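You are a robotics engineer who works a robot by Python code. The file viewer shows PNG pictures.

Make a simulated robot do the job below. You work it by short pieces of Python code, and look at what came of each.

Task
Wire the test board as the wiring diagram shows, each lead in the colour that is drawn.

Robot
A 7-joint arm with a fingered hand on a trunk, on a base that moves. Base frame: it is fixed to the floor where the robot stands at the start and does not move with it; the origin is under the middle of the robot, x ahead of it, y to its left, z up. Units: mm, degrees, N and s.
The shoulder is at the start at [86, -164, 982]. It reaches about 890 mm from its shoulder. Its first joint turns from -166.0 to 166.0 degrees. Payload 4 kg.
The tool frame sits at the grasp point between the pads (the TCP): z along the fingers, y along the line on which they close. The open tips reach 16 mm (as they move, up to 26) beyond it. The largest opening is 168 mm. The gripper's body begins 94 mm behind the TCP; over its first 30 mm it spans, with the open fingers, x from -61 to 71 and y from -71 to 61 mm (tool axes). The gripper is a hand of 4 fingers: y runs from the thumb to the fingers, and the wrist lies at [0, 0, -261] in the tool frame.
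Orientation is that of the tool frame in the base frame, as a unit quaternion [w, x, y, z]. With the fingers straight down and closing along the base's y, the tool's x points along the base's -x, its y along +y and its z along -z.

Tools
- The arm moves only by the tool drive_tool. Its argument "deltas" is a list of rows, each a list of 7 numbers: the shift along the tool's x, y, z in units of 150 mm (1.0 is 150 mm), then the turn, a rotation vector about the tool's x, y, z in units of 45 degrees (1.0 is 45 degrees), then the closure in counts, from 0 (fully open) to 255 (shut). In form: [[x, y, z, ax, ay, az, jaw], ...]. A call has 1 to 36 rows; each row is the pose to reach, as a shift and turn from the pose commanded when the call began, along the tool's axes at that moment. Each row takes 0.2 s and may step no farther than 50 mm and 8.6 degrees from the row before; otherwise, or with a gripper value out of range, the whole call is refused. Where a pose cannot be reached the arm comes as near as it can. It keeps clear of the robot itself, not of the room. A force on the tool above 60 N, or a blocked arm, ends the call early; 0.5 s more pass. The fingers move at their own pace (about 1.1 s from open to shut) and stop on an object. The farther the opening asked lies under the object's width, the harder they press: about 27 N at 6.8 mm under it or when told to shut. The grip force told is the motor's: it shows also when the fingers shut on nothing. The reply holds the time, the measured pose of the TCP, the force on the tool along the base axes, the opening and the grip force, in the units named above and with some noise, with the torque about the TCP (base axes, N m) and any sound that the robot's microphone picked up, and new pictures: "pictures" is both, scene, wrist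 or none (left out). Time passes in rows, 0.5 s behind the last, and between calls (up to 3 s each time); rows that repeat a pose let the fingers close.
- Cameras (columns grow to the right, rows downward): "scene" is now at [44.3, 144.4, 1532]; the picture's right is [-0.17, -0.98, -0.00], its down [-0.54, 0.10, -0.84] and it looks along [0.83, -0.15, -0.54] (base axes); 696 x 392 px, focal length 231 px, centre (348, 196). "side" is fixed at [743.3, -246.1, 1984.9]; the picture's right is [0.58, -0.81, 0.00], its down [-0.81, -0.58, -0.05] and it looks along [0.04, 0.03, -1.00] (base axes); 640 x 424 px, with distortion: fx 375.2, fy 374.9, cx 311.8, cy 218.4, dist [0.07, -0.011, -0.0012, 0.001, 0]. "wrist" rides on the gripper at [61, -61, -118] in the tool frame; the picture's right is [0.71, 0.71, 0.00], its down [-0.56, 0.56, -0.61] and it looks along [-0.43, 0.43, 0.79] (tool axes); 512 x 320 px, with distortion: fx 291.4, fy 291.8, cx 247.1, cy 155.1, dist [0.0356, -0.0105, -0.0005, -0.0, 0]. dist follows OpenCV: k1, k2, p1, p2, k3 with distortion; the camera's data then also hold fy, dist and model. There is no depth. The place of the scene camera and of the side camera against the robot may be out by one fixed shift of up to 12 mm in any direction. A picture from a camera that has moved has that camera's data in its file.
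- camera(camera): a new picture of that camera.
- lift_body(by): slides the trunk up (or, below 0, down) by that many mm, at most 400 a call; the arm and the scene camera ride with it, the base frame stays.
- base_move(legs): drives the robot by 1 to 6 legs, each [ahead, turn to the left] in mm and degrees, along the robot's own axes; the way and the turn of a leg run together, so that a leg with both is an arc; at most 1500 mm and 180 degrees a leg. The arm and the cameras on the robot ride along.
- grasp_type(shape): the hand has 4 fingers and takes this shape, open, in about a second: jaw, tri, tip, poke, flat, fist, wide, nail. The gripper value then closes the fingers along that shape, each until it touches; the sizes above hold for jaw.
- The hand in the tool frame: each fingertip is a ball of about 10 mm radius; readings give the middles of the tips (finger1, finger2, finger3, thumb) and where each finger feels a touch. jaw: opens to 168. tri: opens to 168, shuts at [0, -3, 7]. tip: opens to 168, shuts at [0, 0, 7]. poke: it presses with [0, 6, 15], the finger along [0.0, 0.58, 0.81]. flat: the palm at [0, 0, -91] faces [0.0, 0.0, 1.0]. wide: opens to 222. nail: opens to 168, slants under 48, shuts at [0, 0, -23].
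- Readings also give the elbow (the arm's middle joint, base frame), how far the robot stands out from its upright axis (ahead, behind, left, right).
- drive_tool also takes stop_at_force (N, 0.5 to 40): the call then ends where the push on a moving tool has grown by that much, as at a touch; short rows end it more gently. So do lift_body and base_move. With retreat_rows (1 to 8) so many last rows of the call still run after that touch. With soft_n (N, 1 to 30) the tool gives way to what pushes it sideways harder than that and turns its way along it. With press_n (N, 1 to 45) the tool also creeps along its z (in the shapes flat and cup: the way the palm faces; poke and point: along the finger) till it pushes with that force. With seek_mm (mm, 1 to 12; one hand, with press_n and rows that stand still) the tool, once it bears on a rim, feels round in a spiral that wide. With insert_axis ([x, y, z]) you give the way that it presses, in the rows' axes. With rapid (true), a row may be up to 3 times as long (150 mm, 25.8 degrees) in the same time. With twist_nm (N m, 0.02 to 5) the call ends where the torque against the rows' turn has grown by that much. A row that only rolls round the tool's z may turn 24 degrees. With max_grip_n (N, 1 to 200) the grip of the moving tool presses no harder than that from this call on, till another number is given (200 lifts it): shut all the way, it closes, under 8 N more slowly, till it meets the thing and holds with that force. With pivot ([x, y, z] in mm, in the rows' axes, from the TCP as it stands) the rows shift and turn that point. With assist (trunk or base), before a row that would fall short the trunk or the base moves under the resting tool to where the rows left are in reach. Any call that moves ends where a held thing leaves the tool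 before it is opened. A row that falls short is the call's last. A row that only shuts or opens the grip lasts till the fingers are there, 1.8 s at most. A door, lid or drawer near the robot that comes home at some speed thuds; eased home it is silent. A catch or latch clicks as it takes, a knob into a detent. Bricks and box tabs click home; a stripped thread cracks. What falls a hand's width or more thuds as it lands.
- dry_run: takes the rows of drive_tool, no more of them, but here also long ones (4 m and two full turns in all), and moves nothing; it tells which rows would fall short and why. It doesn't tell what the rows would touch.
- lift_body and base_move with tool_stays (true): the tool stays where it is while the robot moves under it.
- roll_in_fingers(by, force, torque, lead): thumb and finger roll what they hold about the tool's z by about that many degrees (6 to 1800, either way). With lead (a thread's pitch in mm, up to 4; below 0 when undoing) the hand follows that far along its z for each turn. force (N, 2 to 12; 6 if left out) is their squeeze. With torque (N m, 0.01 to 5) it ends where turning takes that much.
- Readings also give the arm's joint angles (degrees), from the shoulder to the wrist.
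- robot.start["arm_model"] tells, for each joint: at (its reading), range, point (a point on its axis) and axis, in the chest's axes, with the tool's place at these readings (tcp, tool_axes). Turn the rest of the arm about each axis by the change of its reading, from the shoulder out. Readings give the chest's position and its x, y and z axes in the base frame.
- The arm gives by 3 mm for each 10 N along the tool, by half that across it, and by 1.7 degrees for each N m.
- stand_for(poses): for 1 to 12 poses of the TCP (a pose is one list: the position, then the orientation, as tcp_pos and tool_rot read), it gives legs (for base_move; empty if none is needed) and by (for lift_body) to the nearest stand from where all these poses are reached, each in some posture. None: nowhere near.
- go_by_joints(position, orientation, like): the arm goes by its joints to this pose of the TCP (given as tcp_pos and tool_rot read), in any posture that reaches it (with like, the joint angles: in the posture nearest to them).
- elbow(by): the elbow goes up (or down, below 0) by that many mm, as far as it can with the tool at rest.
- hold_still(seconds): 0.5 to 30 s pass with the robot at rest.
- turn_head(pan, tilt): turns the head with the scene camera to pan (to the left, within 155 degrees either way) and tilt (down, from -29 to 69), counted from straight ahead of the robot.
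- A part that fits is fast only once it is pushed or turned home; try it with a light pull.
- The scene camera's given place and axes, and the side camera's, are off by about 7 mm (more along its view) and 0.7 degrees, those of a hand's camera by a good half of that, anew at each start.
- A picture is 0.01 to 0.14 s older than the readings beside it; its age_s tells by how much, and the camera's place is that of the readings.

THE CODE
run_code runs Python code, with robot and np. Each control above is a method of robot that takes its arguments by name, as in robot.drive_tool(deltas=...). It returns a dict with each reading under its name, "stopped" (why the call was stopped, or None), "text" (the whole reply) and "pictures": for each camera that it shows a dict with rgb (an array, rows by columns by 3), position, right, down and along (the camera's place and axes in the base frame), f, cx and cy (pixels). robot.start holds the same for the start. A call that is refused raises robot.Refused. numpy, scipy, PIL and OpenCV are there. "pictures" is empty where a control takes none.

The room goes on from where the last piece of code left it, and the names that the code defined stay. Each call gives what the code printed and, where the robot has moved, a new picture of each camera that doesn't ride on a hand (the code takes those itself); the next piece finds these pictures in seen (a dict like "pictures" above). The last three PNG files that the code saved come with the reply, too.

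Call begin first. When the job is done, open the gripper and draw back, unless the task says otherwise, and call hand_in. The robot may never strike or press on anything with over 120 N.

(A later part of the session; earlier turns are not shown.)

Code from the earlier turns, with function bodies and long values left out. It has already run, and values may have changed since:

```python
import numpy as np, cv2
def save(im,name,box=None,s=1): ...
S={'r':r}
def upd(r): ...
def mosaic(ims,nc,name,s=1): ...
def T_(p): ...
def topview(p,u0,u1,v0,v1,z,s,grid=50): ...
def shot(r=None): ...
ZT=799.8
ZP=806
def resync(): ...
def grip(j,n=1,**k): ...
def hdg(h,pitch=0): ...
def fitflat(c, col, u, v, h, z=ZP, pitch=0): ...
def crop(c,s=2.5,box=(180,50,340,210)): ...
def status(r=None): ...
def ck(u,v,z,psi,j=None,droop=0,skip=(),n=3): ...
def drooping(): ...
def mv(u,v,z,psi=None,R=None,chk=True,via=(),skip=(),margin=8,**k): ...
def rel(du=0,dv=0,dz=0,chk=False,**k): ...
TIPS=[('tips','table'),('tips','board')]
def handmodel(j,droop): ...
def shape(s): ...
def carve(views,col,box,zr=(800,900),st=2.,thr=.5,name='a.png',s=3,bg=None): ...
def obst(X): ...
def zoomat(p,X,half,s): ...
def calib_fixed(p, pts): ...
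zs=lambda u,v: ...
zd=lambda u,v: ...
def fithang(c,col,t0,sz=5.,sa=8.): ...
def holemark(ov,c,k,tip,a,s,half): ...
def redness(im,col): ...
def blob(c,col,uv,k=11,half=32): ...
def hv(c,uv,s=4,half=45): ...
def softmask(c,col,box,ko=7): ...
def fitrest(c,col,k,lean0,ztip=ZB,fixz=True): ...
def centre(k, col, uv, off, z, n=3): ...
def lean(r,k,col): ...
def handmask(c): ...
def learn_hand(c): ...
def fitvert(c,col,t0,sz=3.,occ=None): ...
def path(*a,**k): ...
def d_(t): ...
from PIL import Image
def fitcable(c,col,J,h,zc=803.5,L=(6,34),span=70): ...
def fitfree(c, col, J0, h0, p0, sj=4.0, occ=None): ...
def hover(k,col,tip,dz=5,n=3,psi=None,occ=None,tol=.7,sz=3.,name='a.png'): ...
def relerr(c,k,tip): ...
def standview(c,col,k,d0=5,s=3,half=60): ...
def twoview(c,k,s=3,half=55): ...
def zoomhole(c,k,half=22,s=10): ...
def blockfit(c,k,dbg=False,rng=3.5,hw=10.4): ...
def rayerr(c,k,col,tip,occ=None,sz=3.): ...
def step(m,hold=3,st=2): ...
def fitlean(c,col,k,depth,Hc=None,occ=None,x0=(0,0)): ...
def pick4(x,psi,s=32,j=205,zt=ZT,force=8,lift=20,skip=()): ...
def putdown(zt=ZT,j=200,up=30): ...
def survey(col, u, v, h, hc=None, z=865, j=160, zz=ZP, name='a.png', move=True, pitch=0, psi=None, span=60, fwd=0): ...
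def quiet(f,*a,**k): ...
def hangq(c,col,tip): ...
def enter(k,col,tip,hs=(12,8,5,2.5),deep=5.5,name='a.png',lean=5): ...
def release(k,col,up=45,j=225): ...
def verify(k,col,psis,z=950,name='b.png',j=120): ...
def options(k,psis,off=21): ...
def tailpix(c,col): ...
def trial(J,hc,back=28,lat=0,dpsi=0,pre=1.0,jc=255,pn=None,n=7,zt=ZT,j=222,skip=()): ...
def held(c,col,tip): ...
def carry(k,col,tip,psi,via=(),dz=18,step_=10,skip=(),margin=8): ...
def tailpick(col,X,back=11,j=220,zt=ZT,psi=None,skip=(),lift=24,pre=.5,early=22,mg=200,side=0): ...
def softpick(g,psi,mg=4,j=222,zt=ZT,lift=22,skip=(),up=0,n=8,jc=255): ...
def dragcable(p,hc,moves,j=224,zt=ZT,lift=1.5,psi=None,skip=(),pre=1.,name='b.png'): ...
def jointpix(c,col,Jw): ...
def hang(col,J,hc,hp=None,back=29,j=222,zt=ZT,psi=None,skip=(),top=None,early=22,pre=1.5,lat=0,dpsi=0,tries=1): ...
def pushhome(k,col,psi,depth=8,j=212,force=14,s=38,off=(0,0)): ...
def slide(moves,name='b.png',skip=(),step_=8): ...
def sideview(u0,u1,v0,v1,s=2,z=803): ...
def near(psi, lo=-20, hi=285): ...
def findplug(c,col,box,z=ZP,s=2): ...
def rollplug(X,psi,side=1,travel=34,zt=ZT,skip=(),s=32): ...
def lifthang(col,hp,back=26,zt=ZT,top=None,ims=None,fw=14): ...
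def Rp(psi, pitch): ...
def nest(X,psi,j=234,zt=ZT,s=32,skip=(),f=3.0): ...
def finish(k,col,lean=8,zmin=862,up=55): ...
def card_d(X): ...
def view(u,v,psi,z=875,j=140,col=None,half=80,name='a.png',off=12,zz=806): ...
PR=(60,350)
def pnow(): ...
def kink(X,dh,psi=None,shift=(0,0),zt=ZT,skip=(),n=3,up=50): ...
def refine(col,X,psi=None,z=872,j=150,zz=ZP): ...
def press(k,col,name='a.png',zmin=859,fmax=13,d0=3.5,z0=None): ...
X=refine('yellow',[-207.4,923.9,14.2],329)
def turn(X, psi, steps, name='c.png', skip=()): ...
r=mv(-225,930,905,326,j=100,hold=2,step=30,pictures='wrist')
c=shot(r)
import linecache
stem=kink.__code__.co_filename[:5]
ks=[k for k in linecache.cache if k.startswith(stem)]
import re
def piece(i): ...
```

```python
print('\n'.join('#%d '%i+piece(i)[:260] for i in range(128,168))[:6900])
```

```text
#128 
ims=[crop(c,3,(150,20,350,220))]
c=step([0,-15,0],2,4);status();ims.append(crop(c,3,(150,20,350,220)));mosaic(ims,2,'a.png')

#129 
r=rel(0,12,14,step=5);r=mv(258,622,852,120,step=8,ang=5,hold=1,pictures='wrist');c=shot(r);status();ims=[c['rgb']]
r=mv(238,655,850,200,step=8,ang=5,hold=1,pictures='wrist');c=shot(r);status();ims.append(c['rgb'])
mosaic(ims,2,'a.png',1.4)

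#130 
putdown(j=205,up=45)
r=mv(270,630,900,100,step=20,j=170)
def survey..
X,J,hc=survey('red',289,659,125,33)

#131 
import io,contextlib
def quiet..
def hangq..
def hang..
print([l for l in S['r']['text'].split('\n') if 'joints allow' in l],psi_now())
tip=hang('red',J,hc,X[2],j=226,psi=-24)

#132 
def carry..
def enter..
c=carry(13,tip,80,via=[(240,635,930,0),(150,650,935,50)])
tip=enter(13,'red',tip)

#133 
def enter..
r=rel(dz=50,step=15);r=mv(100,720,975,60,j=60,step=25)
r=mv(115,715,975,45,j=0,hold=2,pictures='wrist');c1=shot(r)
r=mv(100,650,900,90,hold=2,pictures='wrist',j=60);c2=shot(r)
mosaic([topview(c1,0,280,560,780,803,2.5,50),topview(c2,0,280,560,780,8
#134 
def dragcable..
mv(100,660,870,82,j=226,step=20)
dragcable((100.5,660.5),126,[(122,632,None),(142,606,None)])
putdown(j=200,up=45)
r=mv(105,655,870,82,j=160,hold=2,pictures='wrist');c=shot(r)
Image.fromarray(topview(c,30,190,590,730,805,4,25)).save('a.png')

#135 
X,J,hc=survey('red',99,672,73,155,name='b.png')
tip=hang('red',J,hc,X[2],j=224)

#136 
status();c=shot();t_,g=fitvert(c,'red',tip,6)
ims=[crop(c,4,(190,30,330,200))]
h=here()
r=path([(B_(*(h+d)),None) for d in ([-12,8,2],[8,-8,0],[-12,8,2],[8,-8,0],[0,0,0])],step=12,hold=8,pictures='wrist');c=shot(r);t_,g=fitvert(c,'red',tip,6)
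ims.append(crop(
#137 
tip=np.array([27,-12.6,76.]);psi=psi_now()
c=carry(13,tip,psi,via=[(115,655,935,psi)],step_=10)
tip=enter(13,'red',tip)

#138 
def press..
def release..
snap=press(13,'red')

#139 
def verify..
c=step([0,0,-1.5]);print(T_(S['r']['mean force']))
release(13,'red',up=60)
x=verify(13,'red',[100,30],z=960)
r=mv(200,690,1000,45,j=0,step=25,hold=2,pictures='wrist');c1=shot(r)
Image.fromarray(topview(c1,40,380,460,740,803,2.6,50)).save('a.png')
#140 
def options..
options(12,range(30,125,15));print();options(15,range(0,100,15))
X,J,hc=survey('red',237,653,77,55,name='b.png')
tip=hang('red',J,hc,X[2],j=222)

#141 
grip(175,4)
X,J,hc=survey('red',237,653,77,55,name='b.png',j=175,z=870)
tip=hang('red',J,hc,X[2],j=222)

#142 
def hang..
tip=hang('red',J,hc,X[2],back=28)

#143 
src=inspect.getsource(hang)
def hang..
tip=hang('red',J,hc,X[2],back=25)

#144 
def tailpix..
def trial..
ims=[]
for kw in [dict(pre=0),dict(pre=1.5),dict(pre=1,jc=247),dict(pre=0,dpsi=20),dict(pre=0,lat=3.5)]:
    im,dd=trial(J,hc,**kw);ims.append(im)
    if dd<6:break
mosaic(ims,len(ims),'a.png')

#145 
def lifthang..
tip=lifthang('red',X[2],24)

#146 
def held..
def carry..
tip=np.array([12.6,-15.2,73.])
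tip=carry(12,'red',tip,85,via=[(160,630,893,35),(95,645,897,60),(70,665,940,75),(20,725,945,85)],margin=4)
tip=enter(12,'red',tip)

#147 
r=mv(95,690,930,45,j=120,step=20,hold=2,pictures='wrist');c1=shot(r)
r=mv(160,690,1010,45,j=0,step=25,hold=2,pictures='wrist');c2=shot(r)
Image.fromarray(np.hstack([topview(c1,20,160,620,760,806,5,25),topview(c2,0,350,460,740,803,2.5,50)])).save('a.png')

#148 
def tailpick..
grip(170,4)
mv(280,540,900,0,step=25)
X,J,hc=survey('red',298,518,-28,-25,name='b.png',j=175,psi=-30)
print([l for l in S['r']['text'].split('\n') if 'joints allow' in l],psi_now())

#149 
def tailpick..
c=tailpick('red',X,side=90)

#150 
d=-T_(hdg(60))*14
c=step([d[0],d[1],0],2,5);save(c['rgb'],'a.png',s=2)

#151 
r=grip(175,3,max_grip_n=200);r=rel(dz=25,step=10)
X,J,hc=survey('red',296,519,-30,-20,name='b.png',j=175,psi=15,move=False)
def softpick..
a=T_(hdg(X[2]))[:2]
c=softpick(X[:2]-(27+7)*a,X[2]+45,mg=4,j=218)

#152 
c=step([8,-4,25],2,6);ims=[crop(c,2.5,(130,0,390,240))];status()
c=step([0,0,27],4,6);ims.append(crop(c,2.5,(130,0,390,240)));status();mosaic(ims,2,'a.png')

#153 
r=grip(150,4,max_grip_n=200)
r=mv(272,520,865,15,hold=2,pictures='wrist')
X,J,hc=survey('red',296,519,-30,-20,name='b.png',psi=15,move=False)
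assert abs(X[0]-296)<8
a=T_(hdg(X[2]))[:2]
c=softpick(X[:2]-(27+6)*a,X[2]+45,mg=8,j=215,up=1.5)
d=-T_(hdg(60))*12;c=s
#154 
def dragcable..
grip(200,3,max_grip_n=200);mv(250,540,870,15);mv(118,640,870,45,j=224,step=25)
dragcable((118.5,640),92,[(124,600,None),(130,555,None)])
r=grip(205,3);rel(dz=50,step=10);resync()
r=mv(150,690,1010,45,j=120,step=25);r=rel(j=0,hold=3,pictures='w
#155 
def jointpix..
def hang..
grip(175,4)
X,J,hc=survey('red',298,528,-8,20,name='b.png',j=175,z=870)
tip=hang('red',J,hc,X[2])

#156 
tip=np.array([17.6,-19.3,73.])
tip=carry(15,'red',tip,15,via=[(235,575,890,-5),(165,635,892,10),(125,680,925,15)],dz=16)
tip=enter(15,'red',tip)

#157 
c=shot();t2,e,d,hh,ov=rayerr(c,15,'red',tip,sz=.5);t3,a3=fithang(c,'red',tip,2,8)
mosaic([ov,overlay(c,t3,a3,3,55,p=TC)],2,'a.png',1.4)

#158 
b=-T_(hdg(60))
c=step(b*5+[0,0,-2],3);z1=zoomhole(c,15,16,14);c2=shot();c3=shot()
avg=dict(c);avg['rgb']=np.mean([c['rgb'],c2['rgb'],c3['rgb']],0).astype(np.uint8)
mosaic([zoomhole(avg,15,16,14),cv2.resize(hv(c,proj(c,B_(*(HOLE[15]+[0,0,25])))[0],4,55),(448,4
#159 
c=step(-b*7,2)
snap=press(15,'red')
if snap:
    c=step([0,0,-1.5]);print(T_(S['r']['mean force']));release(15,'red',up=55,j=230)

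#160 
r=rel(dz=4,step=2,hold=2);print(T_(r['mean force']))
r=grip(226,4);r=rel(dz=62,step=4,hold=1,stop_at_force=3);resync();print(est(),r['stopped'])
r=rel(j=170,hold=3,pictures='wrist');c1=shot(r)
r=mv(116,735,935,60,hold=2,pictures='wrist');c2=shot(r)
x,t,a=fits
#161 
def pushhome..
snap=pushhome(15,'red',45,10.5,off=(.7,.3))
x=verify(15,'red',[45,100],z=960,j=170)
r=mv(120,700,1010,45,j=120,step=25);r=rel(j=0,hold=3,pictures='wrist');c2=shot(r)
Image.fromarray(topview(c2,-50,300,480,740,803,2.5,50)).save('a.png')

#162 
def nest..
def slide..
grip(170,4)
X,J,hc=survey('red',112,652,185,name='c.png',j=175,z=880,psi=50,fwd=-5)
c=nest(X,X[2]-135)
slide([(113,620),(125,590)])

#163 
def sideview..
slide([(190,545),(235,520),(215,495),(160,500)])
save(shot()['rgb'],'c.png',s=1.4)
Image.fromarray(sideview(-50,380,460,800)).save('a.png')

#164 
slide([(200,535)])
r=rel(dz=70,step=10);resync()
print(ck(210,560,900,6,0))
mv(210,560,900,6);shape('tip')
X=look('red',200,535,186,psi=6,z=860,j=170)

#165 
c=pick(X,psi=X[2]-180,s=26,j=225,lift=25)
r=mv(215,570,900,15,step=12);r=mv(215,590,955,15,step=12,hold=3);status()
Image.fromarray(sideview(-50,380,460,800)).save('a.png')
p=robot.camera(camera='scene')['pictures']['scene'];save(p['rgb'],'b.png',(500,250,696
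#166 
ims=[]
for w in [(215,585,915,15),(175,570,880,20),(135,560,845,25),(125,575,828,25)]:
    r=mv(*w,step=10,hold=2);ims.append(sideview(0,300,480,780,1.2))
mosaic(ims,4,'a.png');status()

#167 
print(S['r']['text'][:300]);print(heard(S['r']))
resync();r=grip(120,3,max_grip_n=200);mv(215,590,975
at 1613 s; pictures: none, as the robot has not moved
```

```python
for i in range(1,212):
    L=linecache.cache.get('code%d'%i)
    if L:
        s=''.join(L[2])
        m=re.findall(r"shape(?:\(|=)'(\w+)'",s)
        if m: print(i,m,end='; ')
print()
print('\n'.join('#%d '%i+piece(i)[:200] for i in range(88,128))[:6400])
```

```text
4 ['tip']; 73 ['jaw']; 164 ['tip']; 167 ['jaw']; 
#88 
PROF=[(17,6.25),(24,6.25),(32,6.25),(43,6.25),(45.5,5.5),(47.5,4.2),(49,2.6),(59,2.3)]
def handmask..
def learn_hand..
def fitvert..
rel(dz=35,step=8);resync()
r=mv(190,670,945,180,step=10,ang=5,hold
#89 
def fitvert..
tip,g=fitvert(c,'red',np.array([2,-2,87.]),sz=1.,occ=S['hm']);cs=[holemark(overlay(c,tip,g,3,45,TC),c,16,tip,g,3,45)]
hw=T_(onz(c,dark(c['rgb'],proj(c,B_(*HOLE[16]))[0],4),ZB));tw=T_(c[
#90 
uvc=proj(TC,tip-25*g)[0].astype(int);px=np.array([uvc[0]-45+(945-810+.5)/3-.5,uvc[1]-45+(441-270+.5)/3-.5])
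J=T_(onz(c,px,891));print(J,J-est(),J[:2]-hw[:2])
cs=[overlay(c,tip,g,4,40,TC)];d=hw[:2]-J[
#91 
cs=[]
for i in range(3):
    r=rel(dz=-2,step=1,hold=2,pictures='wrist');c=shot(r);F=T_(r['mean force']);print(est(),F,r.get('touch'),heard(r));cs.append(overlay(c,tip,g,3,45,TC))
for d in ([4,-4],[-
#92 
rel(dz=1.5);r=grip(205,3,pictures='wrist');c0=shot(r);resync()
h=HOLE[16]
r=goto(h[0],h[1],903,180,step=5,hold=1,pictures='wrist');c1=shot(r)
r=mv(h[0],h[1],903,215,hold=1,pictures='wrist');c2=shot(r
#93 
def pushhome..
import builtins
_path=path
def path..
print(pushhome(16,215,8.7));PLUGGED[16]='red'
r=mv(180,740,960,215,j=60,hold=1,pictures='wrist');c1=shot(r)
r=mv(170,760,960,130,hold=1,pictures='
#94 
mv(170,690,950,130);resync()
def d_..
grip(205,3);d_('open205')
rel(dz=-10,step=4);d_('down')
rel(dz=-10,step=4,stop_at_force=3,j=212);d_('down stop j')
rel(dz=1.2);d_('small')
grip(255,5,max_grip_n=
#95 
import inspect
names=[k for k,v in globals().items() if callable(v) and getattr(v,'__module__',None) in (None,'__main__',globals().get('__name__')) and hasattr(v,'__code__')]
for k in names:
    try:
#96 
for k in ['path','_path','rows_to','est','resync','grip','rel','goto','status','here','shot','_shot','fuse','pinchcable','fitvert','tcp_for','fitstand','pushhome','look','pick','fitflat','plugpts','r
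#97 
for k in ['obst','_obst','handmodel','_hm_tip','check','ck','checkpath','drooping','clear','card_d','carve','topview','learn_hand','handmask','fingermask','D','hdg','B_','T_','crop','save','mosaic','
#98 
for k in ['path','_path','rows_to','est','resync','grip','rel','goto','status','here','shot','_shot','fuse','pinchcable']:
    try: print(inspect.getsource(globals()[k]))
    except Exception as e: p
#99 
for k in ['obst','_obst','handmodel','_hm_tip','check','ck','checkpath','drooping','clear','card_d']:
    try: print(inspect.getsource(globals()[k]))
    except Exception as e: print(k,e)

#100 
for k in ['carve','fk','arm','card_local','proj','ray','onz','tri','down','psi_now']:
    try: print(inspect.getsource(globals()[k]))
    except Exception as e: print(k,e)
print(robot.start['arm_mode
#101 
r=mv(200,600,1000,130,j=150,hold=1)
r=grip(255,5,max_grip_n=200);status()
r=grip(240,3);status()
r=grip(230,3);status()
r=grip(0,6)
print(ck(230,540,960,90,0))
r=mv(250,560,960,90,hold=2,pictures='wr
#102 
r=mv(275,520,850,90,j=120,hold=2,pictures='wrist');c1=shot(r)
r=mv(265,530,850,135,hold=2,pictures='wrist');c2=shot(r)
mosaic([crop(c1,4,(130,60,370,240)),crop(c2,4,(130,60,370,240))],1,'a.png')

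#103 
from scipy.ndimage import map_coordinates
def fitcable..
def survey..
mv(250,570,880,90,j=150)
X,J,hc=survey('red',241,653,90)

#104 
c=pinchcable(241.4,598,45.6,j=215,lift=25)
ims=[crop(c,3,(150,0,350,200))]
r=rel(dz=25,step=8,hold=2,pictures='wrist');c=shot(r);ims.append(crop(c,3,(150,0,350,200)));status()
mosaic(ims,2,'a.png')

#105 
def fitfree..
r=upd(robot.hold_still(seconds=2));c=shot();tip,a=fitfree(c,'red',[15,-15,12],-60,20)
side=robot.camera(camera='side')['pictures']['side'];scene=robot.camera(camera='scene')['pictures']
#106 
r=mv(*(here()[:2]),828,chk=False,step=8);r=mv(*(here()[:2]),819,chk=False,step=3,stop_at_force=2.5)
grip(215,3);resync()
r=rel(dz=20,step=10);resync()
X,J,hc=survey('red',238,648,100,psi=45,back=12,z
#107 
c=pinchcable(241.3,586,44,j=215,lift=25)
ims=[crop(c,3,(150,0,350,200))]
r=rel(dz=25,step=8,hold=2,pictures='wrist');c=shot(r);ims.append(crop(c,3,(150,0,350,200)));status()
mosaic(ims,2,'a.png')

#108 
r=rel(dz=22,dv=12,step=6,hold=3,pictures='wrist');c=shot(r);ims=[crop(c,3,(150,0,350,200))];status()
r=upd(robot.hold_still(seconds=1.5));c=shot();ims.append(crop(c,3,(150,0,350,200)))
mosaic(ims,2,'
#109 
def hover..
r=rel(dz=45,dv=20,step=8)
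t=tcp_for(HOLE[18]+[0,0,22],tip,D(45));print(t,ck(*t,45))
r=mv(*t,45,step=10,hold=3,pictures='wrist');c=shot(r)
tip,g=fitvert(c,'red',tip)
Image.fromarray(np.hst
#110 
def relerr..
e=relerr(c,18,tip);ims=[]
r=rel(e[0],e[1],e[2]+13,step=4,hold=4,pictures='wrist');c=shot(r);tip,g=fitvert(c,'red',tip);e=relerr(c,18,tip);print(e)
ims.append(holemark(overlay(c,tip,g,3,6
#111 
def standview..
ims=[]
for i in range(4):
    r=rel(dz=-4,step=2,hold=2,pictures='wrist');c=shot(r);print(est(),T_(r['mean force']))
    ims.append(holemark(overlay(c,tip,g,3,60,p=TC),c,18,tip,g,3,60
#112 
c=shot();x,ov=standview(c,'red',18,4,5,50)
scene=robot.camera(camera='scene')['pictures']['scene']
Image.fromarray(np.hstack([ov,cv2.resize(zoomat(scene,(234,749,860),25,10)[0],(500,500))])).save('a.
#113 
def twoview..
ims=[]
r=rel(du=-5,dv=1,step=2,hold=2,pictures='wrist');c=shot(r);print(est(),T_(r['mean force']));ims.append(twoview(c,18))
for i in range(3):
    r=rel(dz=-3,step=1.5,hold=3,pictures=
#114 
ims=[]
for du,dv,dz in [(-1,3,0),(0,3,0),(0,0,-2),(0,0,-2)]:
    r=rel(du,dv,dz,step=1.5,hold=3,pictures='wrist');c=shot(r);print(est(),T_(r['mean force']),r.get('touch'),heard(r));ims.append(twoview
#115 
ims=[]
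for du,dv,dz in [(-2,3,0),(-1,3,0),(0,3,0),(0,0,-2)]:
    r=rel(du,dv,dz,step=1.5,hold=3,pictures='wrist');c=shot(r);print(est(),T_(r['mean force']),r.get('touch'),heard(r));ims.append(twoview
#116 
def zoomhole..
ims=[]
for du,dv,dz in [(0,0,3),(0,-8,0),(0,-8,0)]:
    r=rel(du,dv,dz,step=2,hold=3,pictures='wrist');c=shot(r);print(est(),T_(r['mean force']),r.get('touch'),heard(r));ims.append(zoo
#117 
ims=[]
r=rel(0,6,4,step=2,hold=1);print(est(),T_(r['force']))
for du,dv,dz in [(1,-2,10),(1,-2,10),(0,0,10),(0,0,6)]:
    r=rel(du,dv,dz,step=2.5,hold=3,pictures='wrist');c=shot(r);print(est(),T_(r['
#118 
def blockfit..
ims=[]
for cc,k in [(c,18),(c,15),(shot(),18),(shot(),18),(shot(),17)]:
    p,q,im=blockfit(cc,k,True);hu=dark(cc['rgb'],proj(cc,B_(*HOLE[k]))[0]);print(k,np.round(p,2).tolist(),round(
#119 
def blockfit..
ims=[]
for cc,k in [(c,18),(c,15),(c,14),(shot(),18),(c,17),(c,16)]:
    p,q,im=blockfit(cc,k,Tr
at 1613 s; pictures: none, as the robot has not moved
```

```python
def look2(col,u,v,psi,z=905,box=None,name='a.png',j=110,s=3.2):
    r=mv(u,v,z,psi,j=j,hold=2,step=30,pictures='wrist');c=shot(r);S['c']=c
    box=box or (u-150,u+110,860,1050)
    Image.fromarray(topview(c,*box,805,s,25)).save(name)
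    L=findplug(c,col,box);print(np.round(L,1).tolist());return L
def up(dz=55):
    r=rel(dz=dz,step=8,hold=1);resync()
X=np.array([-196.,947.8,82.])
r=mv(-205,948,875,310,j=150,hold=2,pictures='wrist');c=shot(r);X,q=fitflat(c,'yellow',*X);print(X,q)
assert q>.8
ps=X[2]+225;c=nest(X,ps)
quiet(turn,X,ps,[(-205,915,55),(-215,903,25),(-250,895,8)])
up()
L=look2('yellow',-235,935,326)
```

```text
[-196.1  949.    81.4] 0.9632992744445801
nested at [-195.8  947.9  822.4] F [0.3 0.1 2.5]
Traceback (most recent call last):
  File "code131", line 4, in quiet
    with contextlib.redirect_stdout(io.StringIO()): return f(*a,**k)
                                                           ~^^^^^^^^
  File "code208", line 7, in turn
    slide(mvs,name,skip)
    ~~~~~^^^^^^^^^^^^^^^
  File "code162", line 10, in slide
    r=mv(w[0],w[1],here()[2],*w[2:],step=step_,ang=4,skip=TIPS+list(skip),pictures='wrist',hold=1);ims.append(crop(shot(r),1.4,(120,20,380,260)));print('  ',est(),T_(r['force']))
  File "code67", line 69, in mv
    if w[0]<0: raise Short('would touch: '+str(w))
               ^^^^^^^^^^^^^^^^^^^^^^^^^^^^^^^^^^^
Short: would touch: (-7.9, 'f1', 'meter', array([-225.2,  898.5,  822.2]))
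at 1624 s; pictures: scene, side
```

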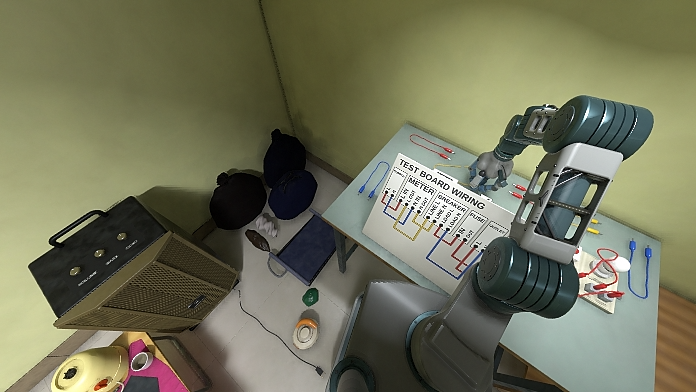

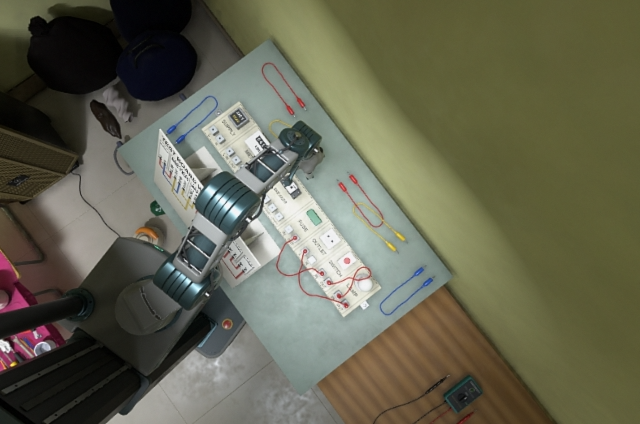

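```python
for v in (900,905,910,915,920): print(v,ck(-300,v,822,225,234,skip=TIPS,n=1),ck(-150,v,822,225,234,skip=TIPS,n=1),ck(-300,v,822,270,234,skip=TIPS,n=1))
quiet(turn,X,ps,[(-250,908,0)])
up()
L=look2('yellow',-235,935,326)
```

```text
900 [(-2.0, 'thumb', 'meter')] [(3.0, 'thumb', 'breaker')] [(-15.9, 'f1', 'meter')]
905 [(3.0, 'thumb', 'meter')] [(8.0, 'thumb', 'breaker')] [(-10.9, 'f1', 'meter')]
910 [(8.0, 'thumb', 'meter')] [(13.0, 'thumb', 'breaker')] [(-5.9, 'f1', 'meter')]
915 [(13.0, 'thumb', 'meter')] [(13.7, 'f3', 'table')] [(-0.9, 'f1', 'meter')]
920 [(13.7, 'f3', 'table')] [(13.7, 'f3', 'table')] [(4.1, 'f1', 'meter')]
[[-227.4, 977.8, 119.0], [-220.6, 906.0, 10.6]]
at 1632 s; pictures: scene, side, c.png, a.png
```

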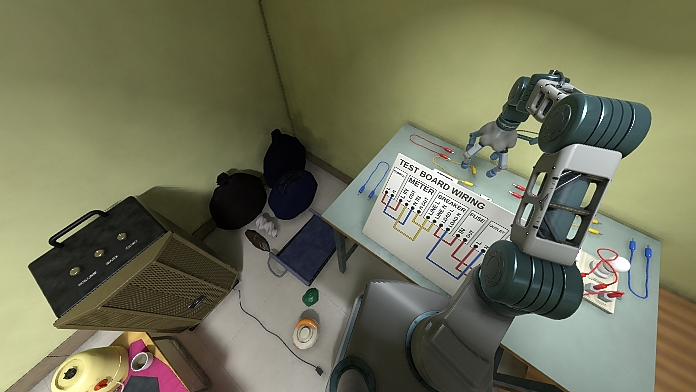

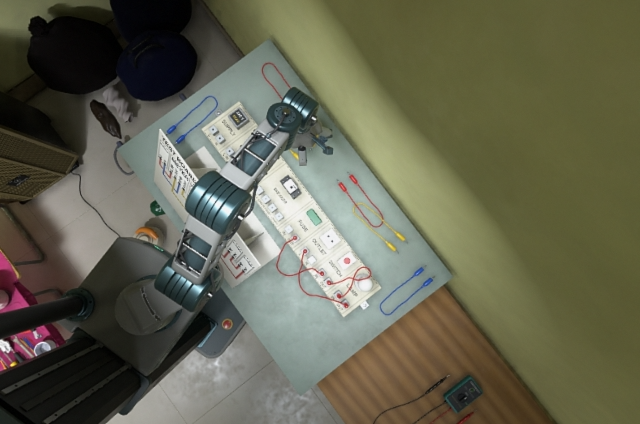

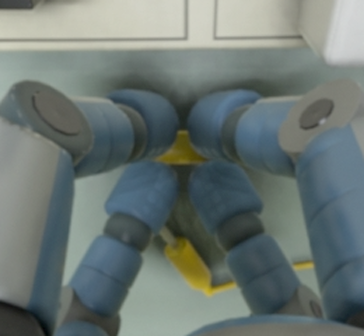

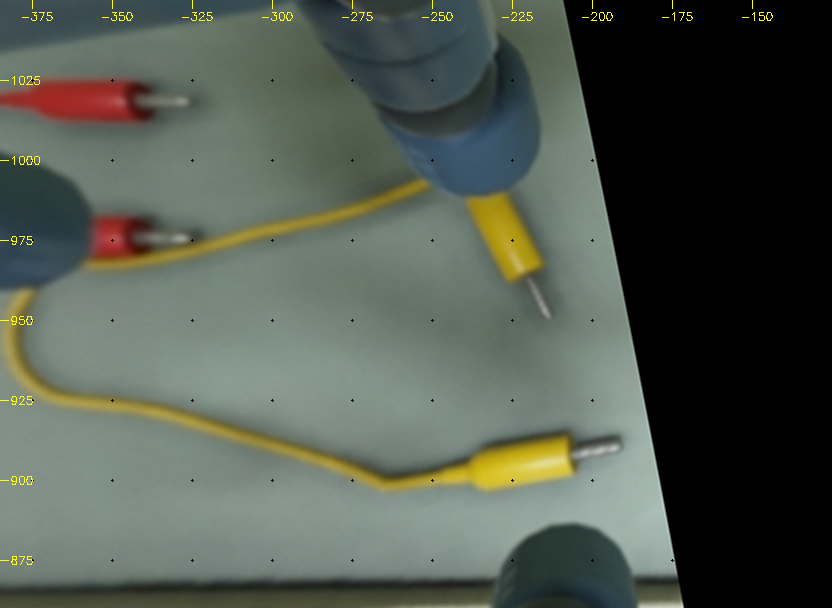

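```python
r=mv(-225,975,875,254,j=150,hold=2,pictures='wrist');c=shot(r);X,q=fitflat(c,'yellow',-227.4,977.8,-61);print(X,q)
assert q>.8
ps=X[2]%360-45;c=nest(X,ps)
ims=[]
for w in [(-170,965),(-130,935),(-80,915),(-20,905)]:
    quiet(slide,[(w[0],w[1],ps)]);ims.append(sideview(-450,150,840,1070,1.2))
mosaic(ims,2,'a.png')
```

```text
[-226.1  976.   -61.6] 0.9362402558326721
nested at [-227.9  979.8  821.9] F [ 0.  -0.7  2.9]
at 1647 s; pictures: scene, side, b.png, a.png
```

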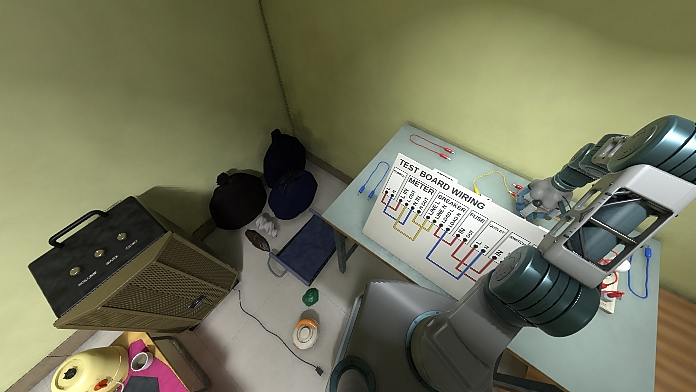

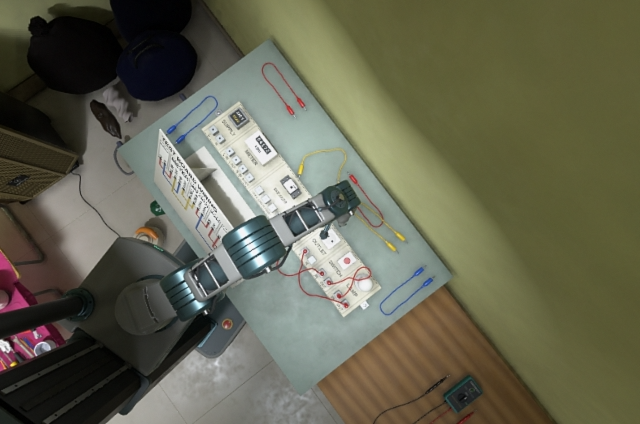

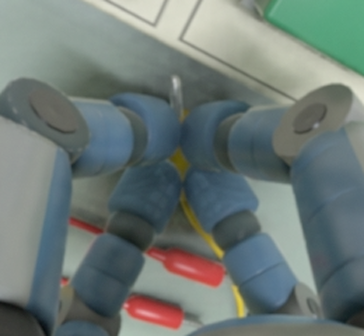

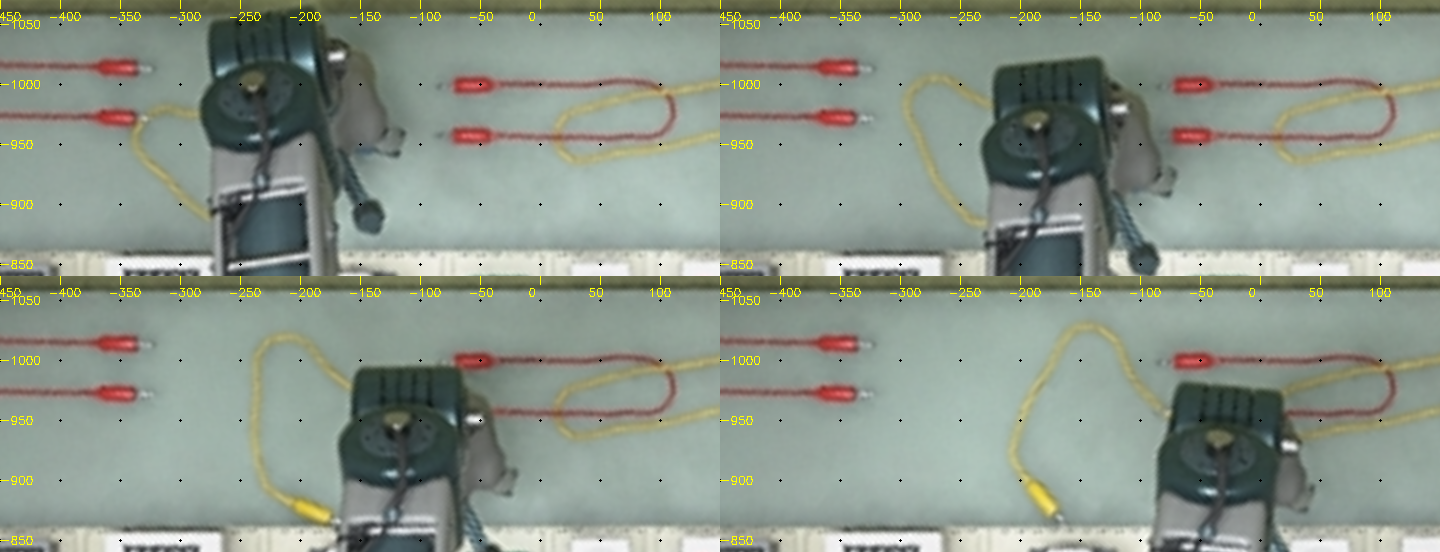

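```python
ims=[]
for w in [(-90,918),(-140,945),(-175,975),(-215,985)]:
    quiet(slide,[(w[0],w[1],ps)]);ims.append(sideview(-450,150,840,1070,1.2))
up()
L=look2('yellow',-235,935,326,name='b.png')
mosaic(ims,2,'a.png')
```

```text
Traceback (most recent call last):
  File "code217", line 5, in <module>
    L=look2('yellow',-235,935,326,name='b.png')
  File "code214", line 2, in look2
    r=mv(u,v,z,psi,j=j,hold=2,step=30,pictures='wrist');c=shot(r);S['c']=c
  File "code67", line 69, in mv
    if w[0]<0: raise Short('would touch: '+str(w))
               ^^^^^^^^^^^^^^^^^^^^^^^^^^^^^^^^^^^
Short: would touch: (-1.0, 'f3', 'wall', array([-216.7,  980.2,  878. ]))
at 1656 s; pictures: scene, side, b.png
```

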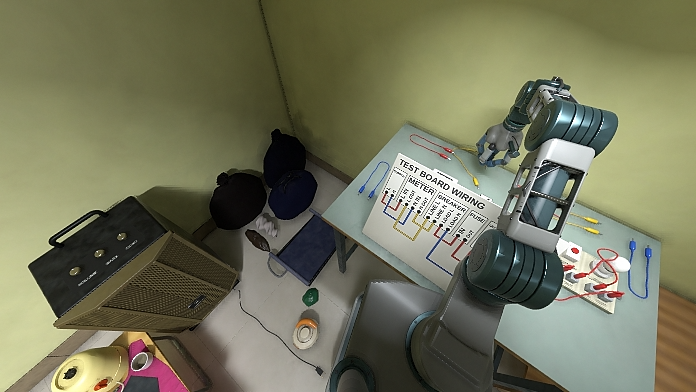

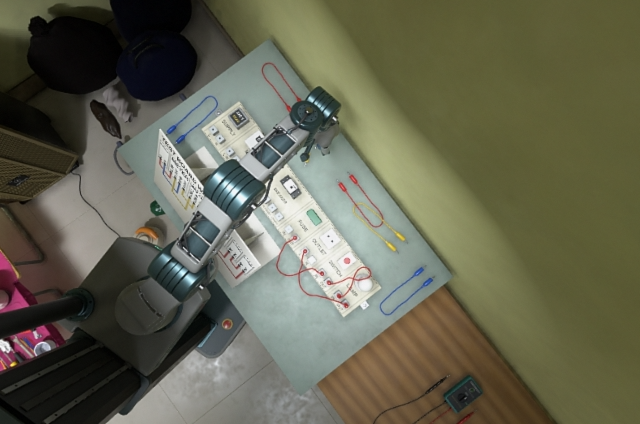

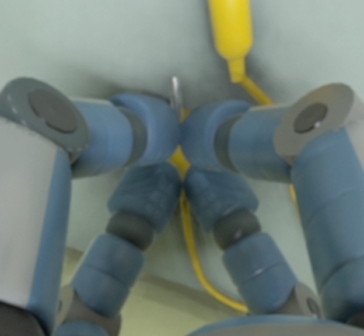

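```python
r=mv(-225,940,900,step=20)
L=look2('yellow',-225,935,270,name='b.png',z=915,box=(-380,-120,860,1066))
save(S['c']['rgb'],'a.png',s=2.5)
```

```text
[[-201.8, 935.6, 306.4], [-235.8, 912.7, 286.8]]
at 1659 s; pictures: scene, side, b.png, a.png
```

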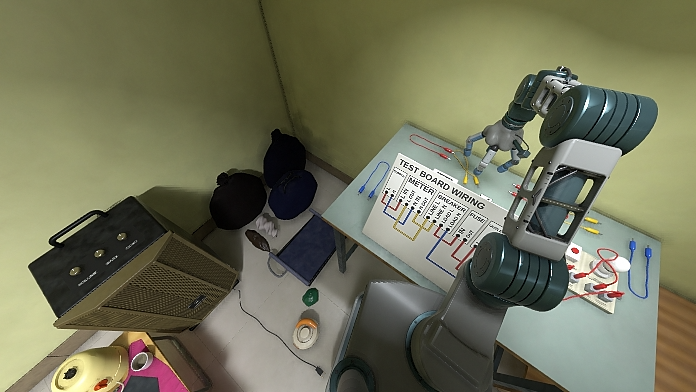

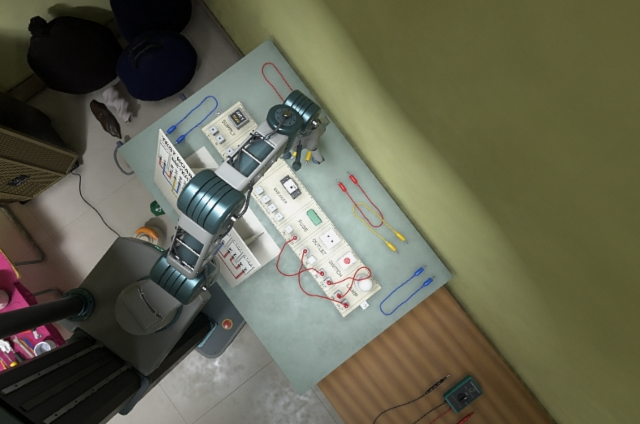

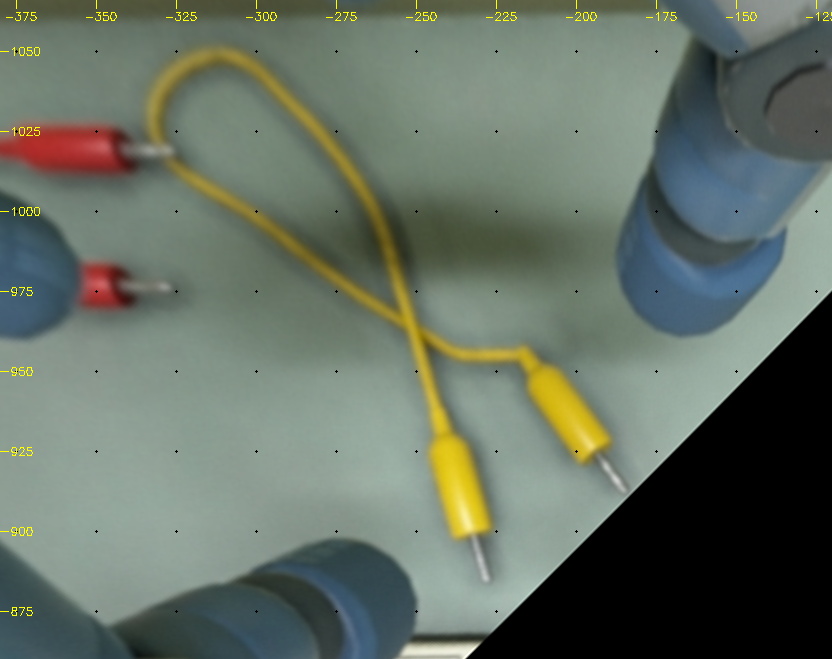

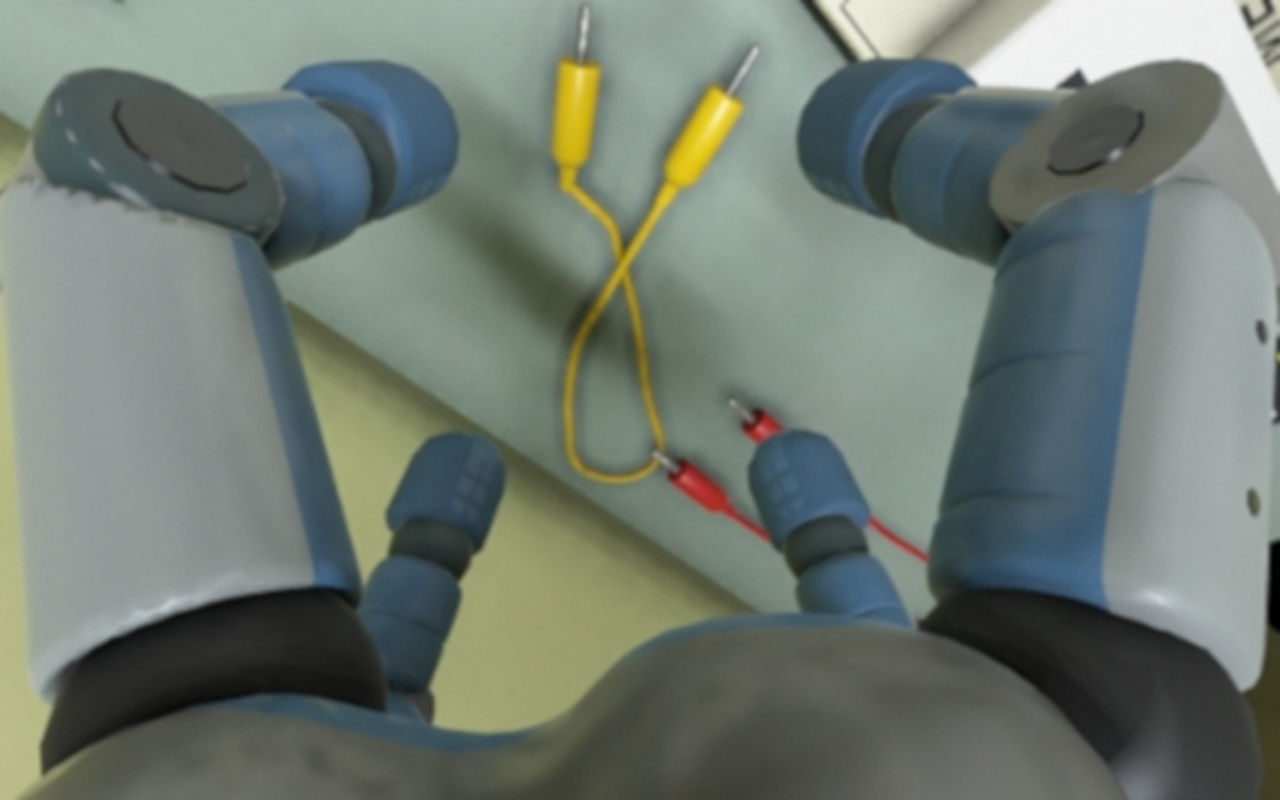

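```python
def up(dz=55,j=205):
    r=rel(dz=2,hold=0);grip(j,3,max_grip_n=200);r=rel(dz=dz,step=8,hold=1);resync()
def kink(X,dh,psi=None,shift=(0,0),zt=ZT,skip=(),n=3,up_=50):
    if psi is None:
        psi=min([p for p in near(X[2]+45,*PR) if PR[0]<=p+dh<=PR[1]],key=lambda p:abs(p-pnow()))
    c=nest(X,psi,zt=zt,skip=skip);Jt=X[:2]-27*T_(hdg(X[2]))[:2];mvs=[]
    for i in range(1,n+1):
        p=Jt+np.array(shift)*i/n+25*T_(hdg(X[2]+dh*i/n))[:2];mvs.append((p[0],p[1],psi+dh*i/n))
    quiet(slide,mvs,'c.png',skip);up(up_)
    return np.array([*(Jt+shift+27*T_(hdg(X[2]+dh))[:2]),X[2]+dh])
X=refine('yellow',[-201.8,935.6,306.4],262)
c=nest(X,X[2]-45);ims=[crop(c,2,(130,20,370,260))]
r=upd(robot.hold_still(seconds=1.5));ims.append(crop(shot(),2,(130,20,370,260)));print(r.get('touch'))
up();mosaic(ims,2,'c.png')
L=look2('yellow',-225,935,270,name='b.png',z=915,box=(-380,-120,860,1066))
```

```text
plug [-201.4  935.1  307.3] q 0.94
nested at [-202.7  936.6  821.9] F [-0.3  0.5  2.2]
[[11.6, -4.8, 14.0], None, [-12.9, 2.9, 12.5], [4.5, -12.4, 13.7]]
[[-200.3, 935.2, 308.7], [-234.9, 912.2, 287.1]]
at 1672 s; pictures: scene, side, c.png, b.png
```

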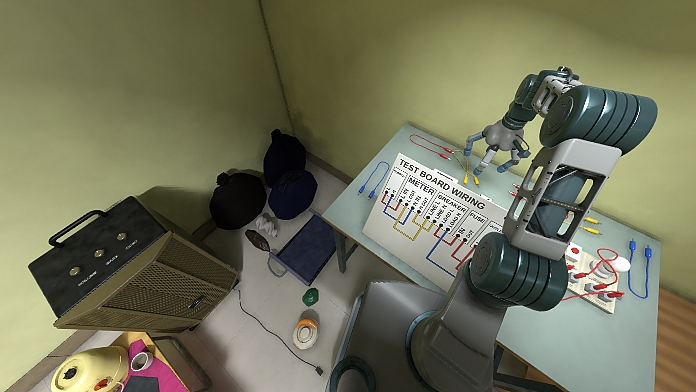

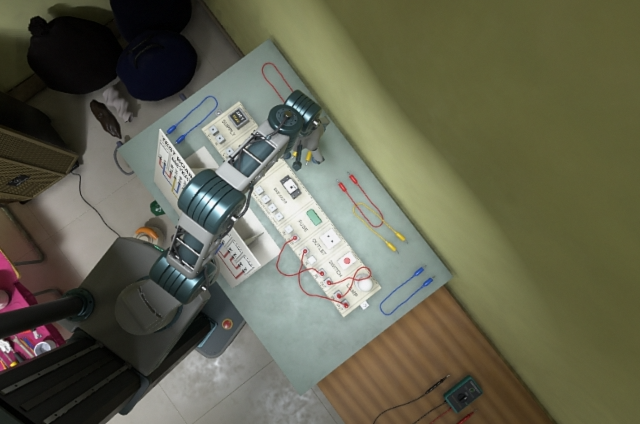

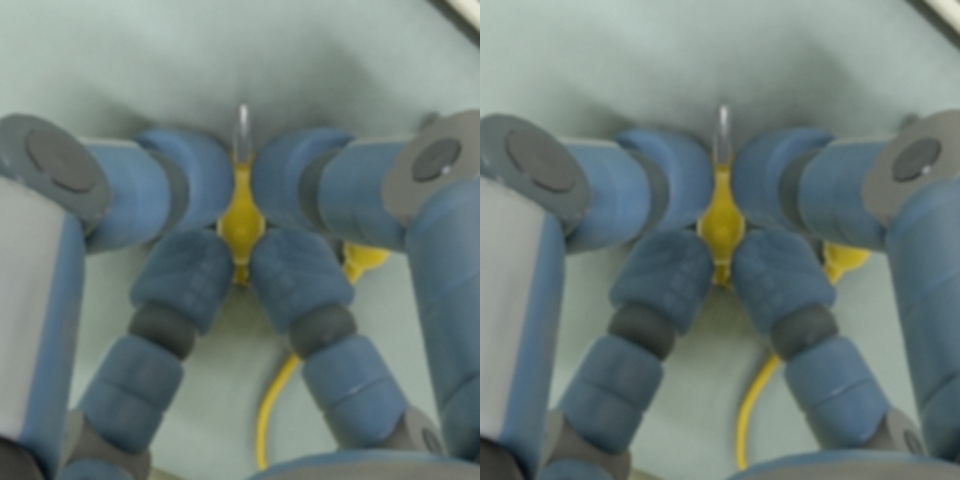

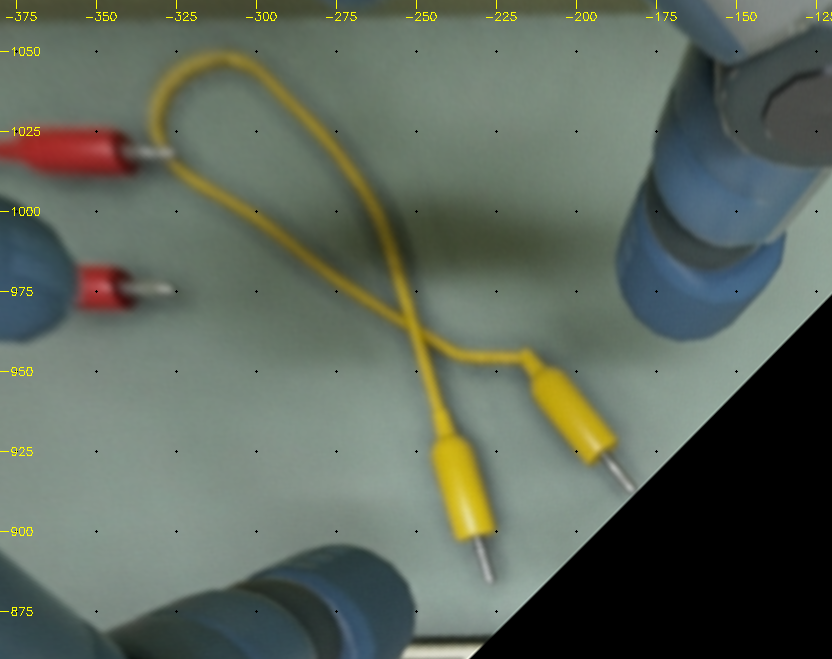

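```python
X=refine('yellow',[-234.9,912.2,287.1],242)
ps=X[2]-45
c=pick4(X,ps,j=222,lift=26);ims=[crop(c,1.6,(110,20,390,300))]
r=mv(-200,925,850,ps+10,step=8,hold=1,pictures='wrist',skip=TIPS);ims.append(crop(shot(r),1.6,(110,20,390,300)))
r=mv(-140,930,850,ps+25,step=8,hold=1,pictures='wrist',skip=TIPS);ims.append(crop(shot(r),1.6,(110,20,390,300)));status()
mosaic(ims,3,'c.png')
putdown(j=205,up=55)
L=look2('yellow',-190,935,270,name='b.png',z=915,box=(-360,-80,860,1066))
```

```text
Traceback (most recent call last):
  File "code221", line 1, in <module>
    X=refine('yellow',[-234.9,912.2,287.1],242)
  File "code201", line 15, in refine
    r=mv(p[0],p[1],z,psi,j=j,hold=2,step=25,pictures='wrist');c=shot(r);S['c']=c
  File "code67", line 69, in mv
    if w[0]<0: raise Short('would touch: '+str(w))
               ^^^^^^^^^^^^^^^^^^^^^^^^^^^^^^^^^^^
Short: would touch: (-5.8, 'f1tip', 'meter', array([-233.1,  906.5,  872. ]))
at 1672 s; pictures: none, as the robot has not moved
```

```python
def refine(col,X,psi=None,z=872,j=150,zz=ZP):
    X=np.array(X,float)
    if psi is None: psi=min([p for p in [X[2]-45+180*i for i in range(-3,4)] if PR[0]<=p<=PR[1]],key=lambda p:abs(p-pnow()))
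    p=X[:2]+6*T_(hdg(psi+45))[:2]
    while ck(p[0],p[1],z,psi,j,n=1)[0][0]<9 and z<zz+120: z+=6
    r=mv(p[0],p[1],z,psi,j=j,hold=2,step=25,pictures='wrist');c=shot(r);S['c']=c
    x,q=fitflat(c,col,*X,zz);print('plug',x,'q',round(q,2),'from z',z);assert q>.8 and np.hypot(*(x[:2]-X[:2]))<14
    return x
X=refine('yellow',[-234.9,912.2,287.1],242)
ps=X[2]-45;grip(222,3)
c=pick4(X,ps,j=222,lift=26);ims=[crop(c,1.6,(110,20,390,300))]
r=mv(-200,925,850,ps+10,step=8,hold=1,pictures='wrist',skip=TIPS);ims.append(crop(shot(r),1.6,(110,20,390,300)))
r=mv(-140,930,850,ps+25,step=8,hold=1,pictures='wrist',skip=TIPS);ims.append(crop(shot(r),1.6,(110,20,390,300)));status()
mosaic(ims,3,'c.png')
putdown(j=205,up=55)
L=look2('yellow',-190,935,270,name='b.png',z=915,box=(-360,-80,860,1066))
```

```text
plug [-235.3  912.8  287. ] q 0.96 from z 884
at [-237.4  915.9  818.3] gap 17.9 grip 7.9 F [-0.   0.2  1. ] tips [[17, 0, 6], [0, 17, 7], [-17, 0, 5], [0, -17, 6]] touch [[12.3, -4.0, 9.5], [-4.0, 10.9, 8.0], [-10.9, 2.8, 9.2], [5.1, -11.6, 9.3]] 
at [-237.5  917.7  844.6] gap 17.3 grip 7.7 F [-1.  -0.5 -0.3] tips [[17, 0, 6], [0, 16, 6], [-17, 0, 5], [0, -17, 6]] touch [[12.8, -5.0, 8.5], [-3.4, 11.3, 8.8], [-10.9, 3.7, 9.3], [5.2, -12.2, 8.7]] 
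at [-141.7  929.4  849.7] gap 17.9 grip 7.5 F [ 0.1 -0.4 -0.4] tips [[17, 0, 6], [0, 16, 6], [-17, 0, 5], [0, -17, 6]] touch [[12.3, -5.3, 8.7], [-3.0, 10.9, 8.5], [-11.1, 2.8, 8.0], [5.0, -11.9, 8.9]] 
[[-140.5, 929.5, 307.5], [-192.7, 917.0, 334.4]]
at 1694 s; pictures: scene, side, c.png, b.png
```

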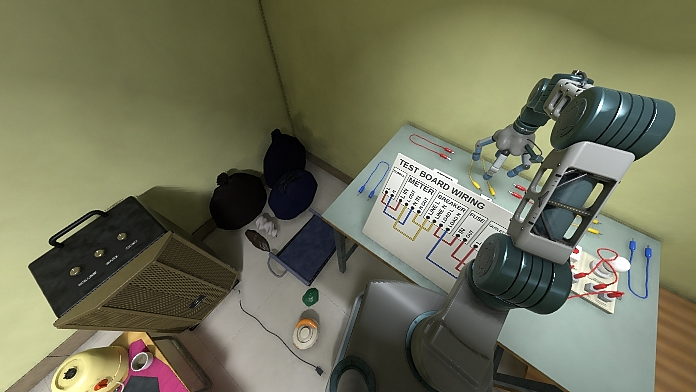

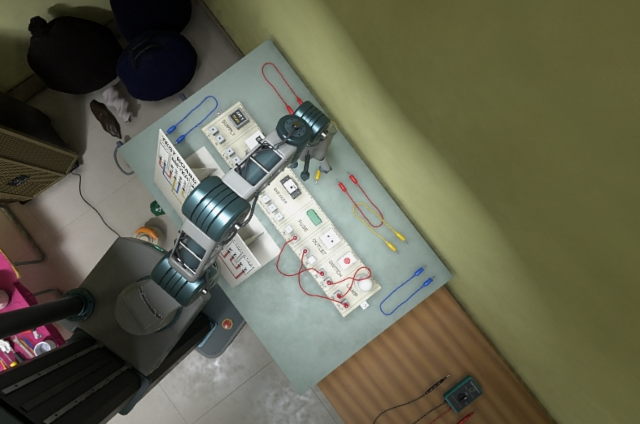

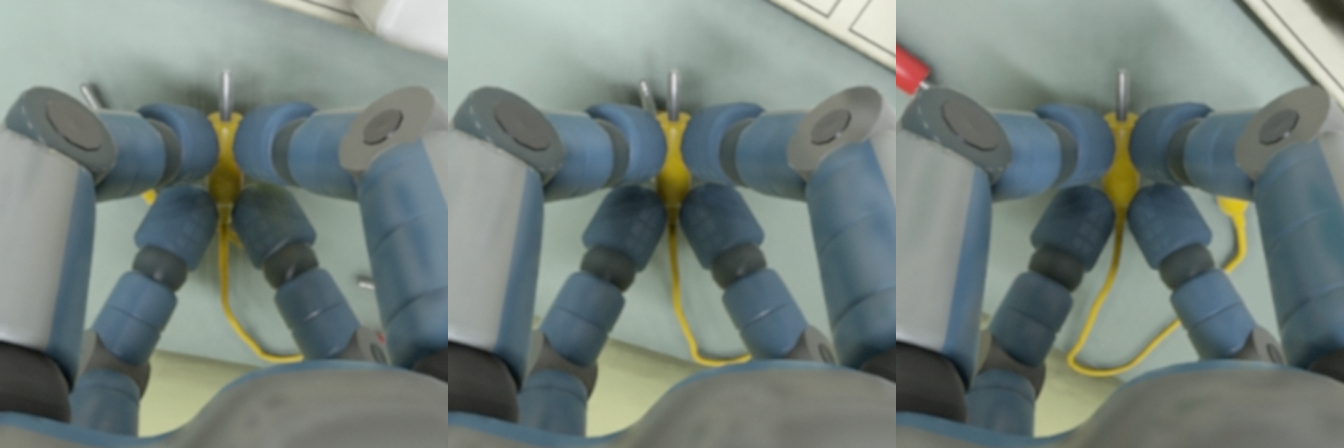

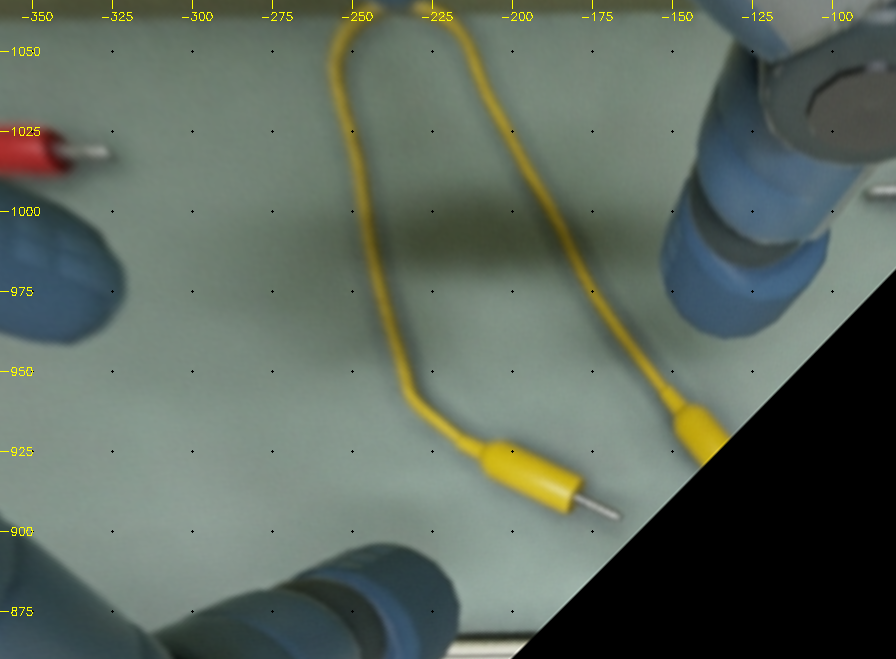

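```python
X=refine('yellow',[-192.7,917,334.4],289)
ps=X[2]-45;grip(222,3)
c=quiet(pick4,X,ps,j=222,lift=30);ims=[]
for w in [(-205,915,895),(-300,800,900),(-283,826,893)]:
    r=mv(*w,ps,step=10,hold=1,pictures='wrist',skip=TIPS);ims.append(crop(shot(r),1.3,(80,0,440,320)))
status();mosaic(ims,3,'c.png')
Image.fromarray(sideview(-450,50,760,1070,2)).save('a.png')
```

```text
plug [-193.1  917.4  332.7] q 0.96 from z 878
at [-284.3  825.5  893.5] gap 17.3 grip 5.6 F [0.3 0.5 0. ] tips [[14, -1, 5], [0, 12, 4], [-13, 0, 4], [0, -15, 5]] touch [[13.0, -5.2, 14.7], [-4.7, 8.9, 10.7], [-10.5, 4.0, 12.4], [5.0, -13.6, 14.9]]
at 1711 s; pictures: scene, side, c.png, a.png
```

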